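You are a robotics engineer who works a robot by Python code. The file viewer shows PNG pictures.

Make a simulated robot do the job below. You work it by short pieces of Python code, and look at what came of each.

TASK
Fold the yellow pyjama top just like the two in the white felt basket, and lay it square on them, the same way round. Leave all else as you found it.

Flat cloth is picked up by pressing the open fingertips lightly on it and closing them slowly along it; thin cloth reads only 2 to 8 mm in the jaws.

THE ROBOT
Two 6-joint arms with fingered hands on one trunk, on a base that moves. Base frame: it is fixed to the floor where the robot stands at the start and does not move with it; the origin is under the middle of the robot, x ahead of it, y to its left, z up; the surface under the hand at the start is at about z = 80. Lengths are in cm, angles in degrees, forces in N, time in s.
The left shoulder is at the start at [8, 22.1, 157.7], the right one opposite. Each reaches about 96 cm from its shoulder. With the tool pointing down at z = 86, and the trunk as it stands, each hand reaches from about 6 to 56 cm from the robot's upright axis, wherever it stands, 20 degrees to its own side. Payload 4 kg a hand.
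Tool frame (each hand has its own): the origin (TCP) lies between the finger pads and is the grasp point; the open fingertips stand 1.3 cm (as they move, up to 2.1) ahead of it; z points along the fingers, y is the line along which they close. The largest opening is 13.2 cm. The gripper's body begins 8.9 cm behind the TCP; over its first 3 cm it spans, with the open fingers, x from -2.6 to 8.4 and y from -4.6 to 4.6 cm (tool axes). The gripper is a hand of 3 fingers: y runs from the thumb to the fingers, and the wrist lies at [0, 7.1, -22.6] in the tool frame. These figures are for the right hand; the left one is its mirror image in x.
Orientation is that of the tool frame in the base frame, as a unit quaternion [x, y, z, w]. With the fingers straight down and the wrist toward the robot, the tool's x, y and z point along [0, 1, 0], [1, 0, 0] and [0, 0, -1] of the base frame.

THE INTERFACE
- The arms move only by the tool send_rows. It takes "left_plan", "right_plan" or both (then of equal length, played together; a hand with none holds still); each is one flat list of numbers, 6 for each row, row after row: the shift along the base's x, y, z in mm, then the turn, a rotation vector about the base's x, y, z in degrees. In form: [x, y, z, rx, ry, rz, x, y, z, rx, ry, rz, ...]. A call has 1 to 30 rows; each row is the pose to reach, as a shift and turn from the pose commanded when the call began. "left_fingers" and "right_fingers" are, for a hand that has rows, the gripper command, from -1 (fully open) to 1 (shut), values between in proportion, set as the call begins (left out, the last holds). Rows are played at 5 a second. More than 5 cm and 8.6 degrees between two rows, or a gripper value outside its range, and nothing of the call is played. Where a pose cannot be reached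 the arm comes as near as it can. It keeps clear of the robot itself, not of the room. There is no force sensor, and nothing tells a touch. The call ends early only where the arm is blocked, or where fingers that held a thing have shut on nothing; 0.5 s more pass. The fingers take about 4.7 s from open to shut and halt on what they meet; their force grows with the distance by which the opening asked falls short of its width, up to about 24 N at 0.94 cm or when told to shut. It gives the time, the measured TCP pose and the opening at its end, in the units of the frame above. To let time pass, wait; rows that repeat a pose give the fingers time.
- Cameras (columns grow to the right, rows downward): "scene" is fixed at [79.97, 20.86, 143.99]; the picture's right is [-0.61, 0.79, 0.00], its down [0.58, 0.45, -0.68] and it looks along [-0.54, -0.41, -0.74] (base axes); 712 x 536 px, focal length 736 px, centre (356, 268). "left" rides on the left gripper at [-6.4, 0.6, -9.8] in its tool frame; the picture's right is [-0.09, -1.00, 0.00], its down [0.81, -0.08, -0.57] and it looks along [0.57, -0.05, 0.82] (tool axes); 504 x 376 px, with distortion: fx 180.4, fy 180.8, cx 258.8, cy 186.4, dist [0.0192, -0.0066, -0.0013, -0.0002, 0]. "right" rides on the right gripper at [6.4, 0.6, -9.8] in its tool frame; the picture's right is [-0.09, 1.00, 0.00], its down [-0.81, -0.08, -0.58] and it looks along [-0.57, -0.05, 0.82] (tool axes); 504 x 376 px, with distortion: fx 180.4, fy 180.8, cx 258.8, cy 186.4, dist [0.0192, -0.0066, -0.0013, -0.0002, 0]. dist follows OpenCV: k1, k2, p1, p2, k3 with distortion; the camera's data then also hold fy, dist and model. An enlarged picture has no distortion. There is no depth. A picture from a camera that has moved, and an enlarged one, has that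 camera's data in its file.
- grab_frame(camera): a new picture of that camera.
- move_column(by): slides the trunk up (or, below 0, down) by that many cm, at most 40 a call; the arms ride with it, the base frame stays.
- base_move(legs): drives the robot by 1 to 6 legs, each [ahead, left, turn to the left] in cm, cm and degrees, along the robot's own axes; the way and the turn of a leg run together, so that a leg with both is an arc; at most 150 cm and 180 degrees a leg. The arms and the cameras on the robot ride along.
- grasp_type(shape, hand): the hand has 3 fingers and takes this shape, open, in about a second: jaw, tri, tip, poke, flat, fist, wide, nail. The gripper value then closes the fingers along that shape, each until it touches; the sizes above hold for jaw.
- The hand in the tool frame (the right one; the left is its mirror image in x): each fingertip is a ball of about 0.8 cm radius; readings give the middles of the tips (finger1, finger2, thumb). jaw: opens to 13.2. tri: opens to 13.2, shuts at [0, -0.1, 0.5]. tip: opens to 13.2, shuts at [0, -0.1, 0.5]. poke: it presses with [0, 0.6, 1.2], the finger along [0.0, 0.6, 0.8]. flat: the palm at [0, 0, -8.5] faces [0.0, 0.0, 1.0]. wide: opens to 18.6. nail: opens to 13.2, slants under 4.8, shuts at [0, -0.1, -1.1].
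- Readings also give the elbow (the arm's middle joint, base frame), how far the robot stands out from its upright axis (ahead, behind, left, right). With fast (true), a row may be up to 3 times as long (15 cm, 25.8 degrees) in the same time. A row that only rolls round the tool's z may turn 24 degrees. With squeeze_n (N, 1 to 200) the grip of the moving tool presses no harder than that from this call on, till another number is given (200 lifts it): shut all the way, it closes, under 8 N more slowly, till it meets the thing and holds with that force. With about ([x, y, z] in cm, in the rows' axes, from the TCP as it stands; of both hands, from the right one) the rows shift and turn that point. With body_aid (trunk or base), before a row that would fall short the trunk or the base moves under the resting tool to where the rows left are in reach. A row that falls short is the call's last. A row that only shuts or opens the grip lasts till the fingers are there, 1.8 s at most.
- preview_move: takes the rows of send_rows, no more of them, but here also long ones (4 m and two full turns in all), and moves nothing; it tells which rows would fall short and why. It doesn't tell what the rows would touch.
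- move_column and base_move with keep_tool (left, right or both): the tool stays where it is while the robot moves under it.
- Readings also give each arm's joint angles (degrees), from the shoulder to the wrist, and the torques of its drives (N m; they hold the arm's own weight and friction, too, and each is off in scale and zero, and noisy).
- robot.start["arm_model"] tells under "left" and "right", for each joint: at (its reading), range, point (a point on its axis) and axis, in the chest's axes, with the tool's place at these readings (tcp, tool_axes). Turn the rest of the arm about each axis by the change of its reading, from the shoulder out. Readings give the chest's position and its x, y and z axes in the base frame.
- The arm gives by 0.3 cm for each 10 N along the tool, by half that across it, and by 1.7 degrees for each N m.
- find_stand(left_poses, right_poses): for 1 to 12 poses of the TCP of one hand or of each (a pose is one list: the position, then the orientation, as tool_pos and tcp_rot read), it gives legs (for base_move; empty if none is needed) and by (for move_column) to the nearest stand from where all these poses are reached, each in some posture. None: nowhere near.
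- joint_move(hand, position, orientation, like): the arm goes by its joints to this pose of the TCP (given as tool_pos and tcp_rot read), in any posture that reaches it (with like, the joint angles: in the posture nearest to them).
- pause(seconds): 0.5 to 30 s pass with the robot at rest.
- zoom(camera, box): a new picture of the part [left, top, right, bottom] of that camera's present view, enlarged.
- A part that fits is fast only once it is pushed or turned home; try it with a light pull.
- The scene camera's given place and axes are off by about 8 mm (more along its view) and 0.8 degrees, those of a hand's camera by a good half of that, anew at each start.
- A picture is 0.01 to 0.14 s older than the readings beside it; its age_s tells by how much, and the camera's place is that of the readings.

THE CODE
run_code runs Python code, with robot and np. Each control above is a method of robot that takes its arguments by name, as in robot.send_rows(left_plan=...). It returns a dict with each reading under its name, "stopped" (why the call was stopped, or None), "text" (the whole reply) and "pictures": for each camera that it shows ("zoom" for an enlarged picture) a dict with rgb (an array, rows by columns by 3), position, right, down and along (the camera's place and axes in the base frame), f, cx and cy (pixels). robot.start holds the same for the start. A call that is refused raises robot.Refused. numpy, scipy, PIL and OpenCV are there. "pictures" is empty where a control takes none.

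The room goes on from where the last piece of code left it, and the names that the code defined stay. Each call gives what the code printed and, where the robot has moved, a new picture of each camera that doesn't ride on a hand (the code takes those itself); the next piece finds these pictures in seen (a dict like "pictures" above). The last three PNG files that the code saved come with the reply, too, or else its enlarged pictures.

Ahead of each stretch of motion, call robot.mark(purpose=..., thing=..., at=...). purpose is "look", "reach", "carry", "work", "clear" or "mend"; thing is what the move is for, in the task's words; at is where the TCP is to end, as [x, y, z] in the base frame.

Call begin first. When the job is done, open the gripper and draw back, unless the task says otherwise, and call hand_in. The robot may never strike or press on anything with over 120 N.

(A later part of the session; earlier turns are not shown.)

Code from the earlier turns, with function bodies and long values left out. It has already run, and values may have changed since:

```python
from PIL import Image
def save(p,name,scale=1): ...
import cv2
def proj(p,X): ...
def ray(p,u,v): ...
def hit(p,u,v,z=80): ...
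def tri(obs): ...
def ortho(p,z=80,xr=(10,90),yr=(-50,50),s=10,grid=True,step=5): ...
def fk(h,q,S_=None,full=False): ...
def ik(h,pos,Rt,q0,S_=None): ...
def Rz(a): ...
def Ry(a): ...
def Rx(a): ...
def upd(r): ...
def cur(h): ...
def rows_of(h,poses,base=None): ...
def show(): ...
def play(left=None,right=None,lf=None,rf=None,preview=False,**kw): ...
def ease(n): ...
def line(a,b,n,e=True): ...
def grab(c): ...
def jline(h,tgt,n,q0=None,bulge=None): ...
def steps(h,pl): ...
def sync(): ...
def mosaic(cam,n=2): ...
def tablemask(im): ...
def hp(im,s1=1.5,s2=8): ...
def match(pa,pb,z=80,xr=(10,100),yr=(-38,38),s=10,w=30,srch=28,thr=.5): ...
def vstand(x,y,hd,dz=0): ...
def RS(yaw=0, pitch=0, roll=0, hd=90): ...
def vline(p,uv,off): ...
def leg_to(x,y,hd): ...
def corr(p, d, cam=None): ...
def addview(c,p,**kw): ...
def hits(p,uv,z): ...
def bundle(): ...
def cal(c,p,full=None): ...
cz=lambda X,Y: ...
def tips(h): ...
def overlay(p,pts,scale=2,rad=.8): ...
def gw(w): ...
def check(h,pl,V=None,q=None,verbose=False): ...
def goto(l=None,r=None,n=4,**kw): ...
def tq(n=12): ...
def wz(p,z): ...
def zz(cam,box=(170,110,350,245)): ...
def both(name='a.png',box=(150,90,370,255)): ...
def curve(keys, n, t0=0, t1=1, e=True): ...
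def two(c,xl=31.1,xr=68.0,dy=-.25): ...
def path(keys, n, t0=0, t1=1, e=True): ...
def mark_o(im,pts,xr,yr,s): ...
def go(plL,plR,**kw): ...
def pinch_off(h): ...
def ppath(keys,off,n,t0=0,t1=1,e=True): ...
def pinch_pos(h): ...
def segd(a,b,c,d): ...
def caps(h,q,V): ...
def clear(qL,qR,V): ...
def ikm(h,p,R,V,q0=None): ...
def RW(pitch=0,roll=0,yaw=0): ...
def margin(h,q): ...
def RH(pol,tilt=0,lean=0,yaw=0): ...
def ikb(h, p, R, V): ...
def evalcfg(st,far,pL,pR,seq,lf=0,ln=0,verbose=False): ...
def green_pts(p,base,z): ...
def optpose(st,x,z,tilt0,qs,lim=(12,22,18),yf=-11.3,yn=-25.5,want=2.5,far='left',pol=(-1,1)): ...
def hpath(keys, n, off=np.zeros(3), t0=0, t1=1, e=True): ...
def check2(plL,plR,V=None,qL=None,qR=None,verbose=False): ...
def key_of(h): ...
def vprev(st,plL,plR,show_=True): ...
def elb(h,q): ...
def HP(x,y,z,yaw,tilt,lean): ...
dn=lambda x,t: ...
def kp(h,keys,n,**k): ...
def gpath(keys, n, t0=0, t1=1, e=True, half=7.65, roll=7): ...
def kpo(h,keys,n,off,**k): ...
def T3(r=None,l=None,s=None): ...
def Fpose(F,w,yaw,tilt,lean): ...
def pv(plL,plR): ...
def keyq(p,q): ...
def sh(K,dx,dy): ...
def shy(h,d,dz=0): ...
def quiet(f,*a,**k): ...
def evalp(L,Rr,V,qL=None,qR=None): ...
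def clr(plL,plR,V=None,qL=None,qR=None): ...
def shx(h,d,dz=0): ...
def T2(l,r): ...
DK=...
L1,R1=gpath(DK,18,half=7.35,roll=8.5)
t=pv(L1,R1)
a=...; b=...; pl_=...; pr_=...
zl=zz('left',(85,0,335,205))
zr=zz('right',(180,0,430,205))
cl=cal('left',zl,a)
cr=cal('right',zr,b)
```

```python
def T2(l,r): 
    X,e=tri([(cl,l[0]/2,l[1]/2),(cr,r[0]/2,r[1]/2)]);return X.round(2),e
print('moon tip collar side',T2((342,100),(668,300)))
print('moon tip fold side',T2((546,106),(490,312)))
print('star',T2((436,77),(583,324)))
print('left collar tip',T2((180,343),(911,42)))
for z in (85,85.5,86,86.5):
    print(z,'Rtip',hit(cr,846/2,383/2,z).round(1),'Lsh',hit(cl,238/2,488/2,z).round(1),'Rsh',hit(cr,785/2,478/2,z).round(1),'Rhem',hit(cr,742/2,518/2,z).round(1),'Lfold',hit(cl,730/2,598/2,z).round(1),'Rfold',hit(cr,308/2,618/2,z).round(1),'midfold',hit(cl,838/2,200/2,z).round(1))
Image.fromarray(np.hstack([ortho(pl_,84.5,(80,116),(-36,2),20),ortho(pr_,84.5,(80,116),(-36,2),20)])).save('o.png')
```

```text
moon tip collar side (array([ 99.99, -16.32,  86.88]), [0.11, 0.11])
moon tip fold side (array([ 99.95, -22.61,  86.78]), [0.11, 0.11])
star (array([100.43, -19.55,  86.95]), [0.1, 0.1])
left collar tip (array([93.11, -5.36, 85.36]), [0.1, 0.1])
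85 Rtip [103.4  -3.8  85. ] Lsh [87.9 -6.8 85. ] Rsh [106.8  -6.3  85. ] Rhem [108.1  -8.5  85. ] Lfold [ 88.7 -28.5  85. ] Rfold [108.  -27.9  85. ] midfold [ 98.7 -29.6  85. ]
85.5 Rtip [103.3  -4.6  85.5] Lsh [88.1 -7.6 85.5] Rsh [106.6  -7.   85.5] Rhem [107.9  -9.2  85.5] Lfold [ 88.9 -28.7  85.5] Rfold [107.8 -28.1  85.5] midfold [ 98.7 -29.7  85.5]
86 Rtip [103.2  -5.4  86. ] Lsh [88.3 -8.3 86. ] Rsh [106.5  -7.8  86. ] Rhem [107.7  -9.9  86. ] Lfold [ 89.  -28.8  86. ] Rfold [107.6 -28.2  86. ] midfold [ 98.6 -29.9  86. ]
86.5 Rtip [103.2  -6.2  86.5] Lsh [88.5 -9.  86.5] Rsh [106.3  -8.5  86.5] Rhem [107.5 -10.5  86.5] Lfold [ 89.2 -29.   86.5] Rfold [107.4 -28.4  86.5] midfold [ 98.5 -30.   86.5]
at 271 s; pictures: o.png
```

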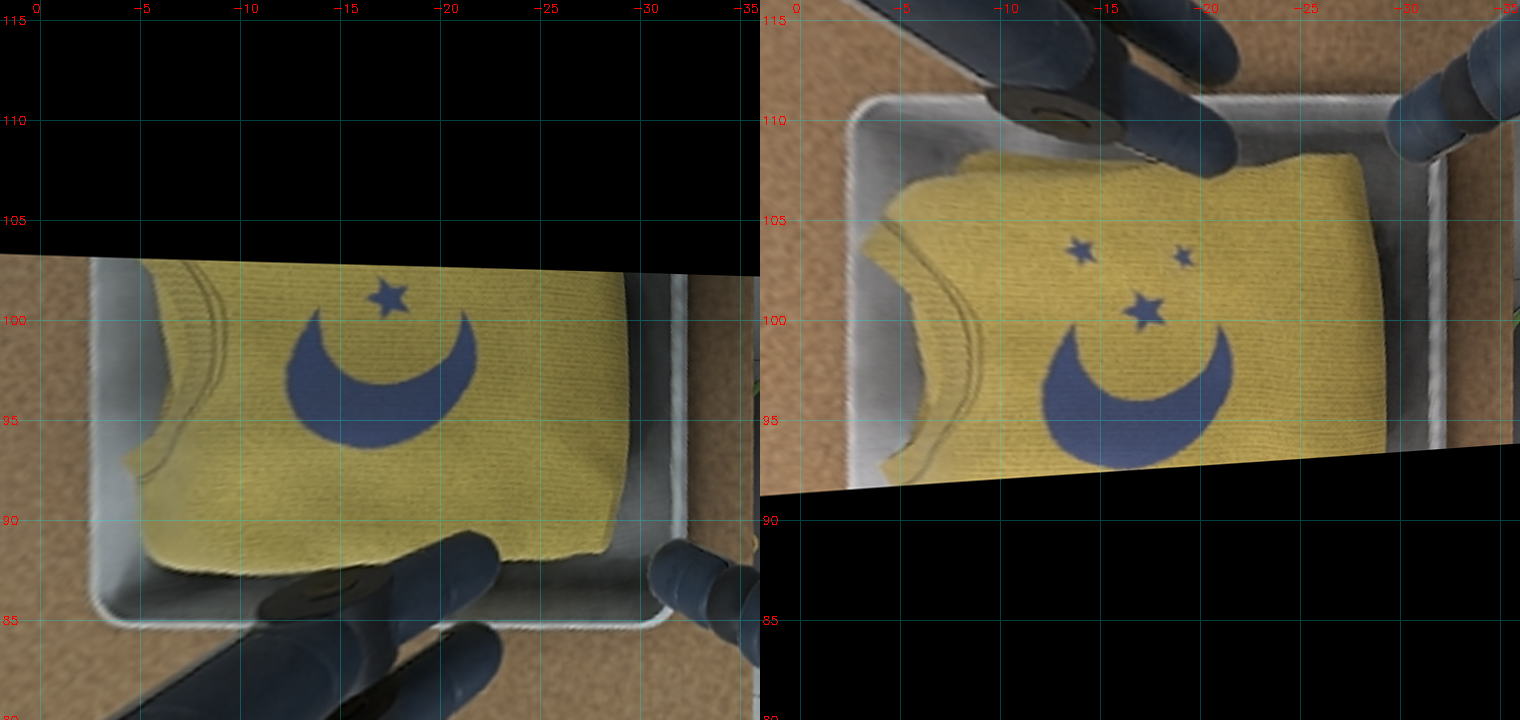

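```python
ts=ease(18);L1=[];R1=[]
for s in ts:
    y=-30.5+14*s**1.3;z=94+14*(1-(1-s)**1.4);p=25+17*(1-(1-s)**1.4);half=7.35+9.5*s;roll=8.5+7*s
    l,r=gpath([[0,98.3-.3*s,y,z,91.2,p],[1,98.3-.3*s,y,z,91.2,p]],1,half=half,roll=roll);L1+=l;R1+=r
clr(L1,R1);t=pv(L1,R1);print(t,steps('left',L1),steps('right',R1))
if 'every row' in t:
    robot.mark(purpose='clear',thing='folded yellow pyjama top on the pile',at=[float(v) for v in L1[-1][0]])
    go(L1,R1,lf=-1,rf=-1)
    a=grab('left');b=grab('right')
    Image.fromarray(cv2.resize(np.hstack([a['rgb'],b['rgb']]),None,fx=1.6,fy=1.6,interpolation=cv2.INTER_CUBIC)).save('h.png')
    pl_=cal('left',a);pr_=cal('right',b);print(pl_['position'],pr_['position'])
    Image.fromarray(np.hstack([ortho(pl_,85.7,(82,114),(-34,0),23),ortho(pr_,85.7,(82,114),(-34,0),23)])).save('o.png')
```

```text
left max err 0.00 qmin [ -58.  -20.    0.  107.    7. -104.   40.] qmax [-31. -12.   0. 133.  16. -93.  71.] max dq 2.8
right max err 1.55 qmin [   8.  -24.    0.  117.    0. -115.  -41.] qmax [  20.   -4.    0.  123.   12. -109.  -29.] max dq 1.6
5.3ha/ca|5.6 6.2ha/ca|6.4 7.2ha/ca|7.5 8.4ha/ca|8.6 9.7ha/ca|9.9 11.0ha/ca|11.3 12.5ha/ca|12.7 13.9ha/ca|14.2 15.4ha/ca|15.6 16.6ca/fo|17.1 17.5ca/fo|18.5 18.4ca/fo|19.9 19.4ca/fo|21.2 20.3ca/fo|22.5 21.2ca/fo|23.6 22.0ca/fo|24.7 22.6ca/fo|25.5 23.2ca/fo|26.2
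right hand would fall short: row 10, 11, 12, 13, 14, 15, 16, 17, 18 (row 10: joint 5 at its end (1 is at the shoulder); short by 1.7 cm and 1.0 degrees (np.float64(1.5981415541837747), np.float64(1.4201296513962285)) (np.float64(1.5983128310575305), np.float64(1.4201296513962283))
at 271 s; pictures: scene
```

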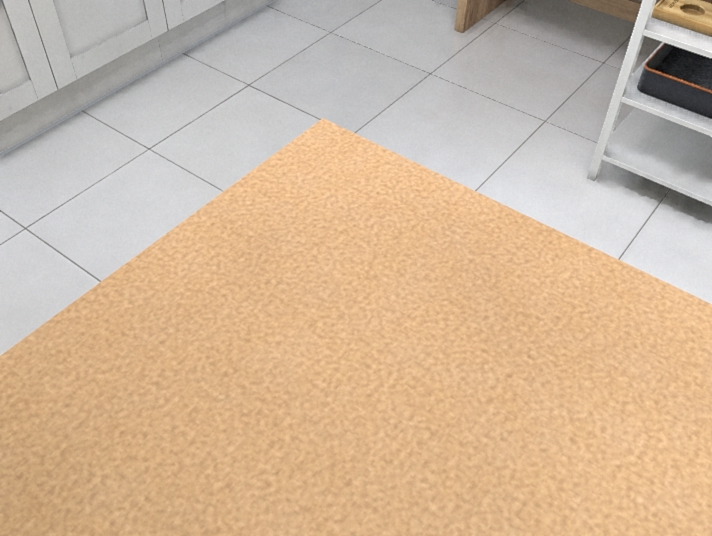

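```python
L1=[];R1=[]
for s in ts:
    y=-30.5+13*s**1.3;z=94+11*(1-(1-s)**1.4);p=25+18*(1-(1-s)**1.4);half=7.35+9*s;roll=8.5+7*s
    l,r=gpath([[0,98.3-.3*s,y,z,91.2,p],[1,98.3-.3*s,y,z,91.2,p]],1,half=half,roll=roll);L1+=l;R1+=r
t=pv(L1,R1);print(t)
if 'every row' in t:
    robot.mark(purpose='clear',thing='folded yellow pyjama top on the pile',at=[float(v) for v in L1[-1][0]])
    go(L1,R1,lf=-1,rf=-1)
    a=grab('left');b=grab('right')
    Image.fromarray(cv2.resize(np.hstack([a['rgb'],b['rgb']]),None,fx=1.6,fy=1.6,interpolation=cv2.INTER_CUBIC)).save('h.png')
    pl_=cal('left',a);pr_=cal('right',b);print(pl_['position'],pr_['position'])
    Image.fromarray(np.hstack([ortho(pl_,85.7,(82,114),(-34,0),23),ortho(pr_,85.7,(82,114),(-34,0),23)])).save('o.png')
```

```text
every row is in reach
every row is in reach
left fingertips at the last pose, as now bent (base frame): [[82.8, -15.8, 106.6], [80.5, -15.4, 106.1], [81.7, -19.4, 102.8]]
right fingertips at the last pose, as now bent (base frame): [[112.9, -15.1, 106.6], [115.2, -14.7, 106.1], [114.2, -18.7, 102.9]]
left [ 81.53 -17.72 104.98] cmd [ 81.65 -17.84 105.  ] roterr 0.2 w 13.12 q [-34.6, -22.3, 0.0, 129.4, 6.0, -96.9, 41.8] tq [0.44, 2.33, 0.17, 6.49, -0.09, 0.14, -0.01]
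right [114.2  -17.03 104.98] cmd [114.35 -17.16 105.  ] roterr 0.3 w 13.12 q [20.5, -5.4, 0.0, 115.3, 11.4, -115.1, -42.6] tq [-0.59, 6.99, 0.13, 6.21, 0.36, 0.16, 0.02]
t 275.5 stopped None base [77.36, -56.09, 75.0] chest [77.4, -55.81, 155.46]
[ 85.08 -24.68 113.33] [110.61 -24.63 113.41]
at 275 s; pictures: scene, h.png, o.png
```

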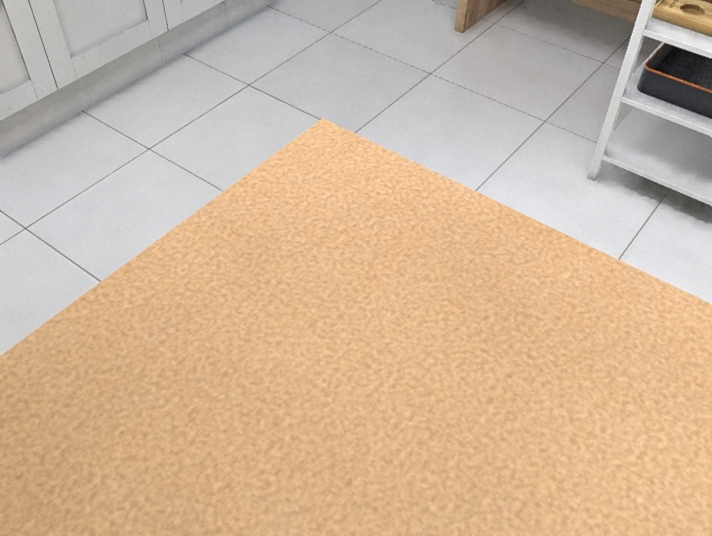

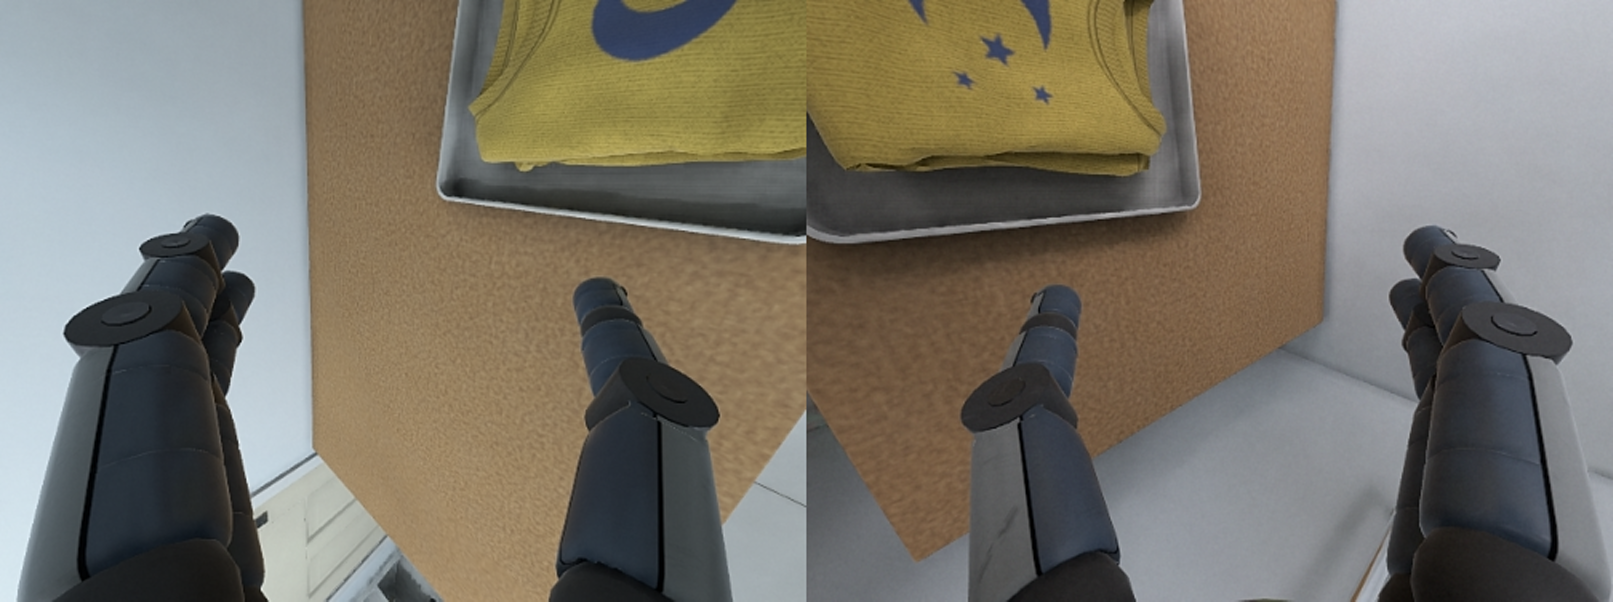

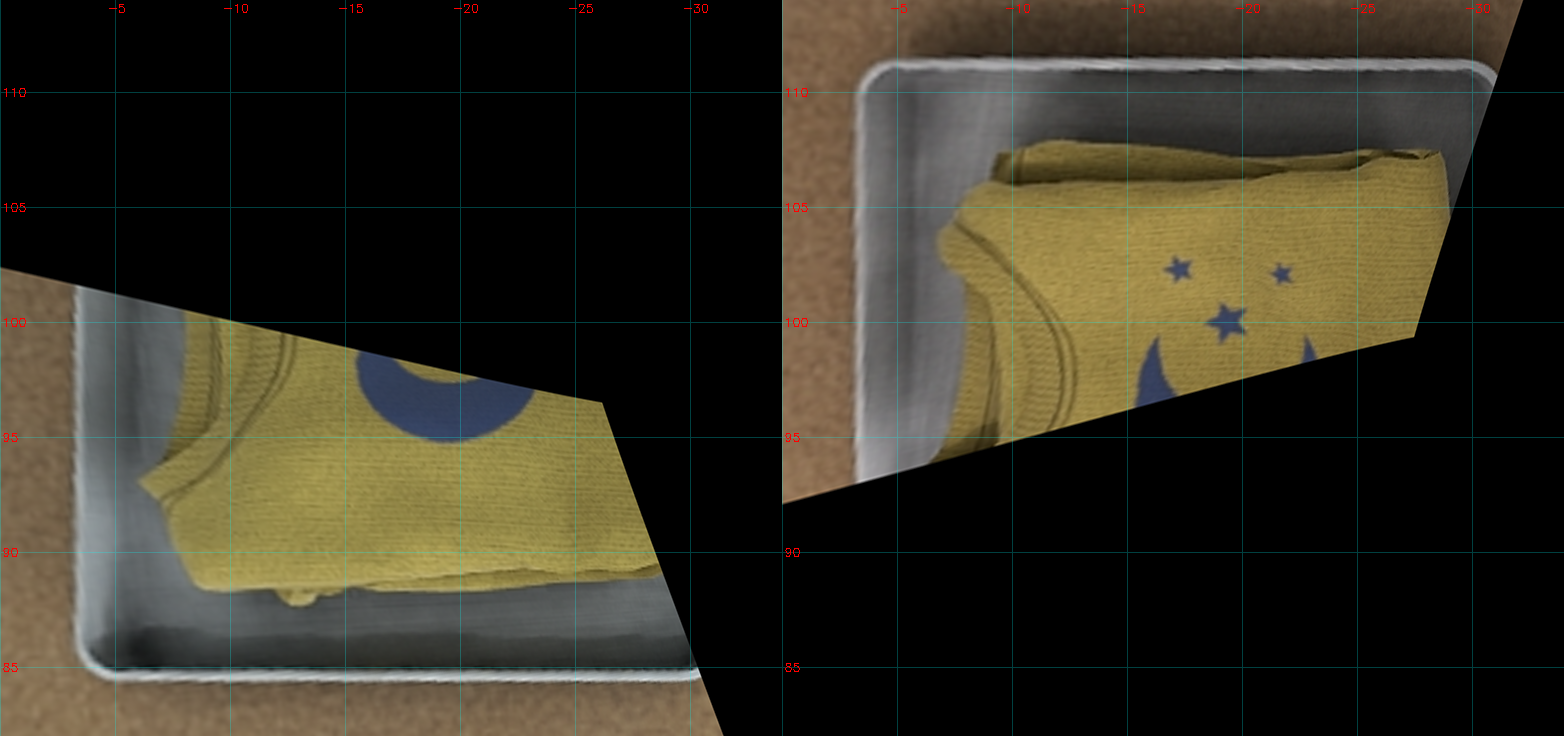

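```python
zl=zz('left',(280,40,420,145));zr=zz('right',(90,30,250,150))
save(zl,'zl.png',2);save(zr,'zr.png',2)
zl2=zz('left',(300,80,380,130));save(zl2,'zl2.png',2)
```

```text
at 275 s; pictures: zl.png, zr.png, zl2.png
```

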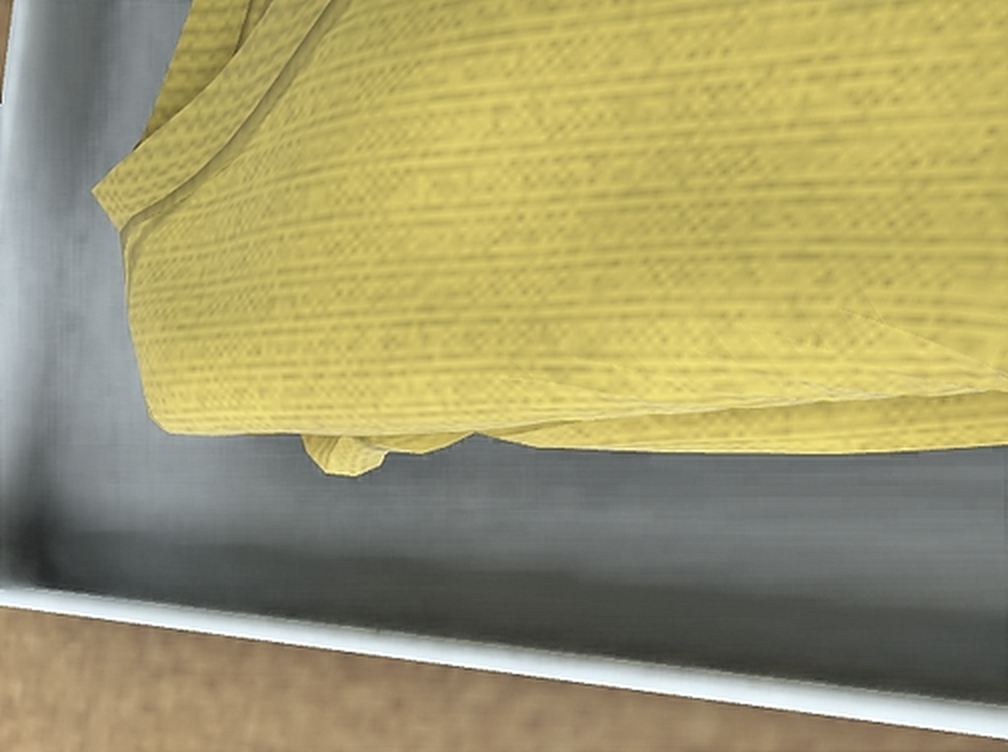

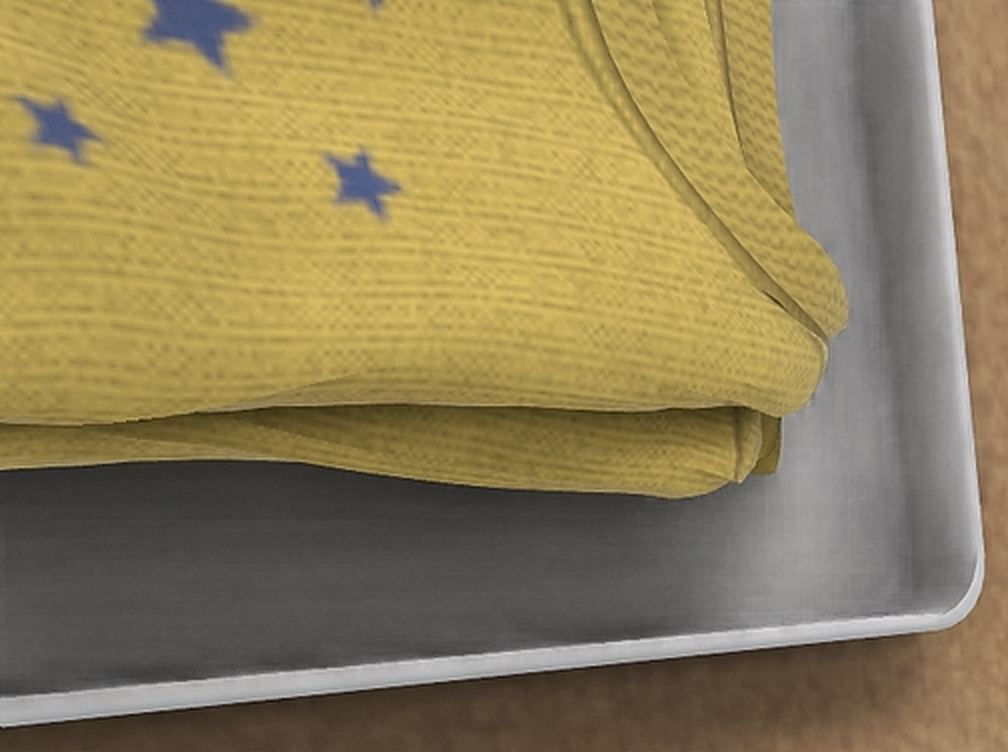

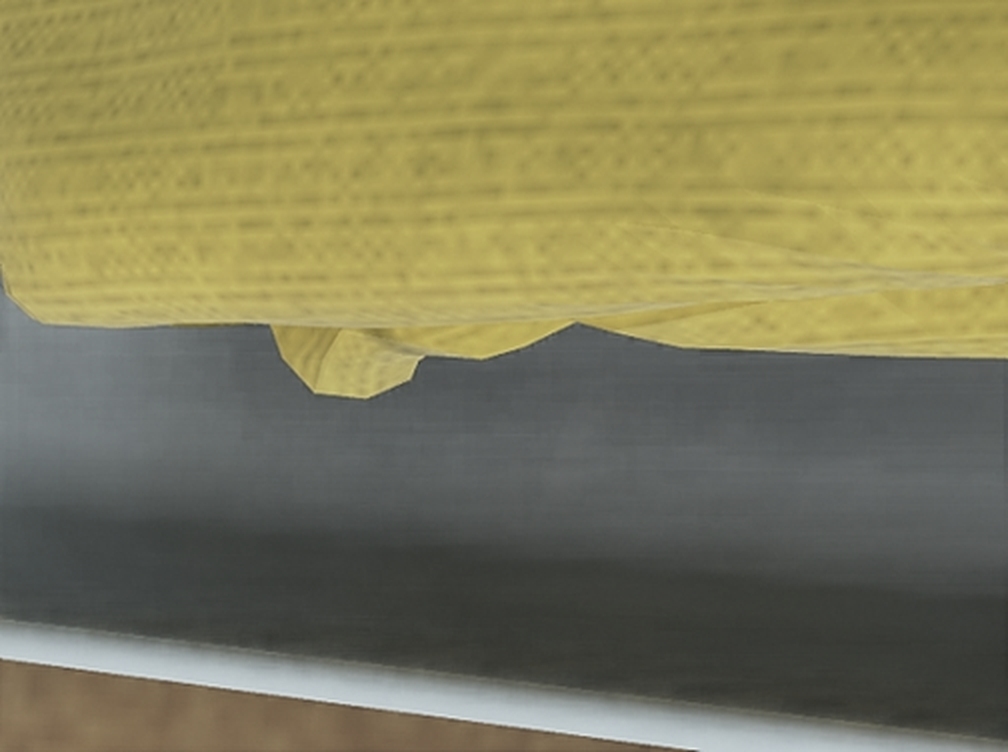

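Request:
hand_in()

```text
Handed in.
```

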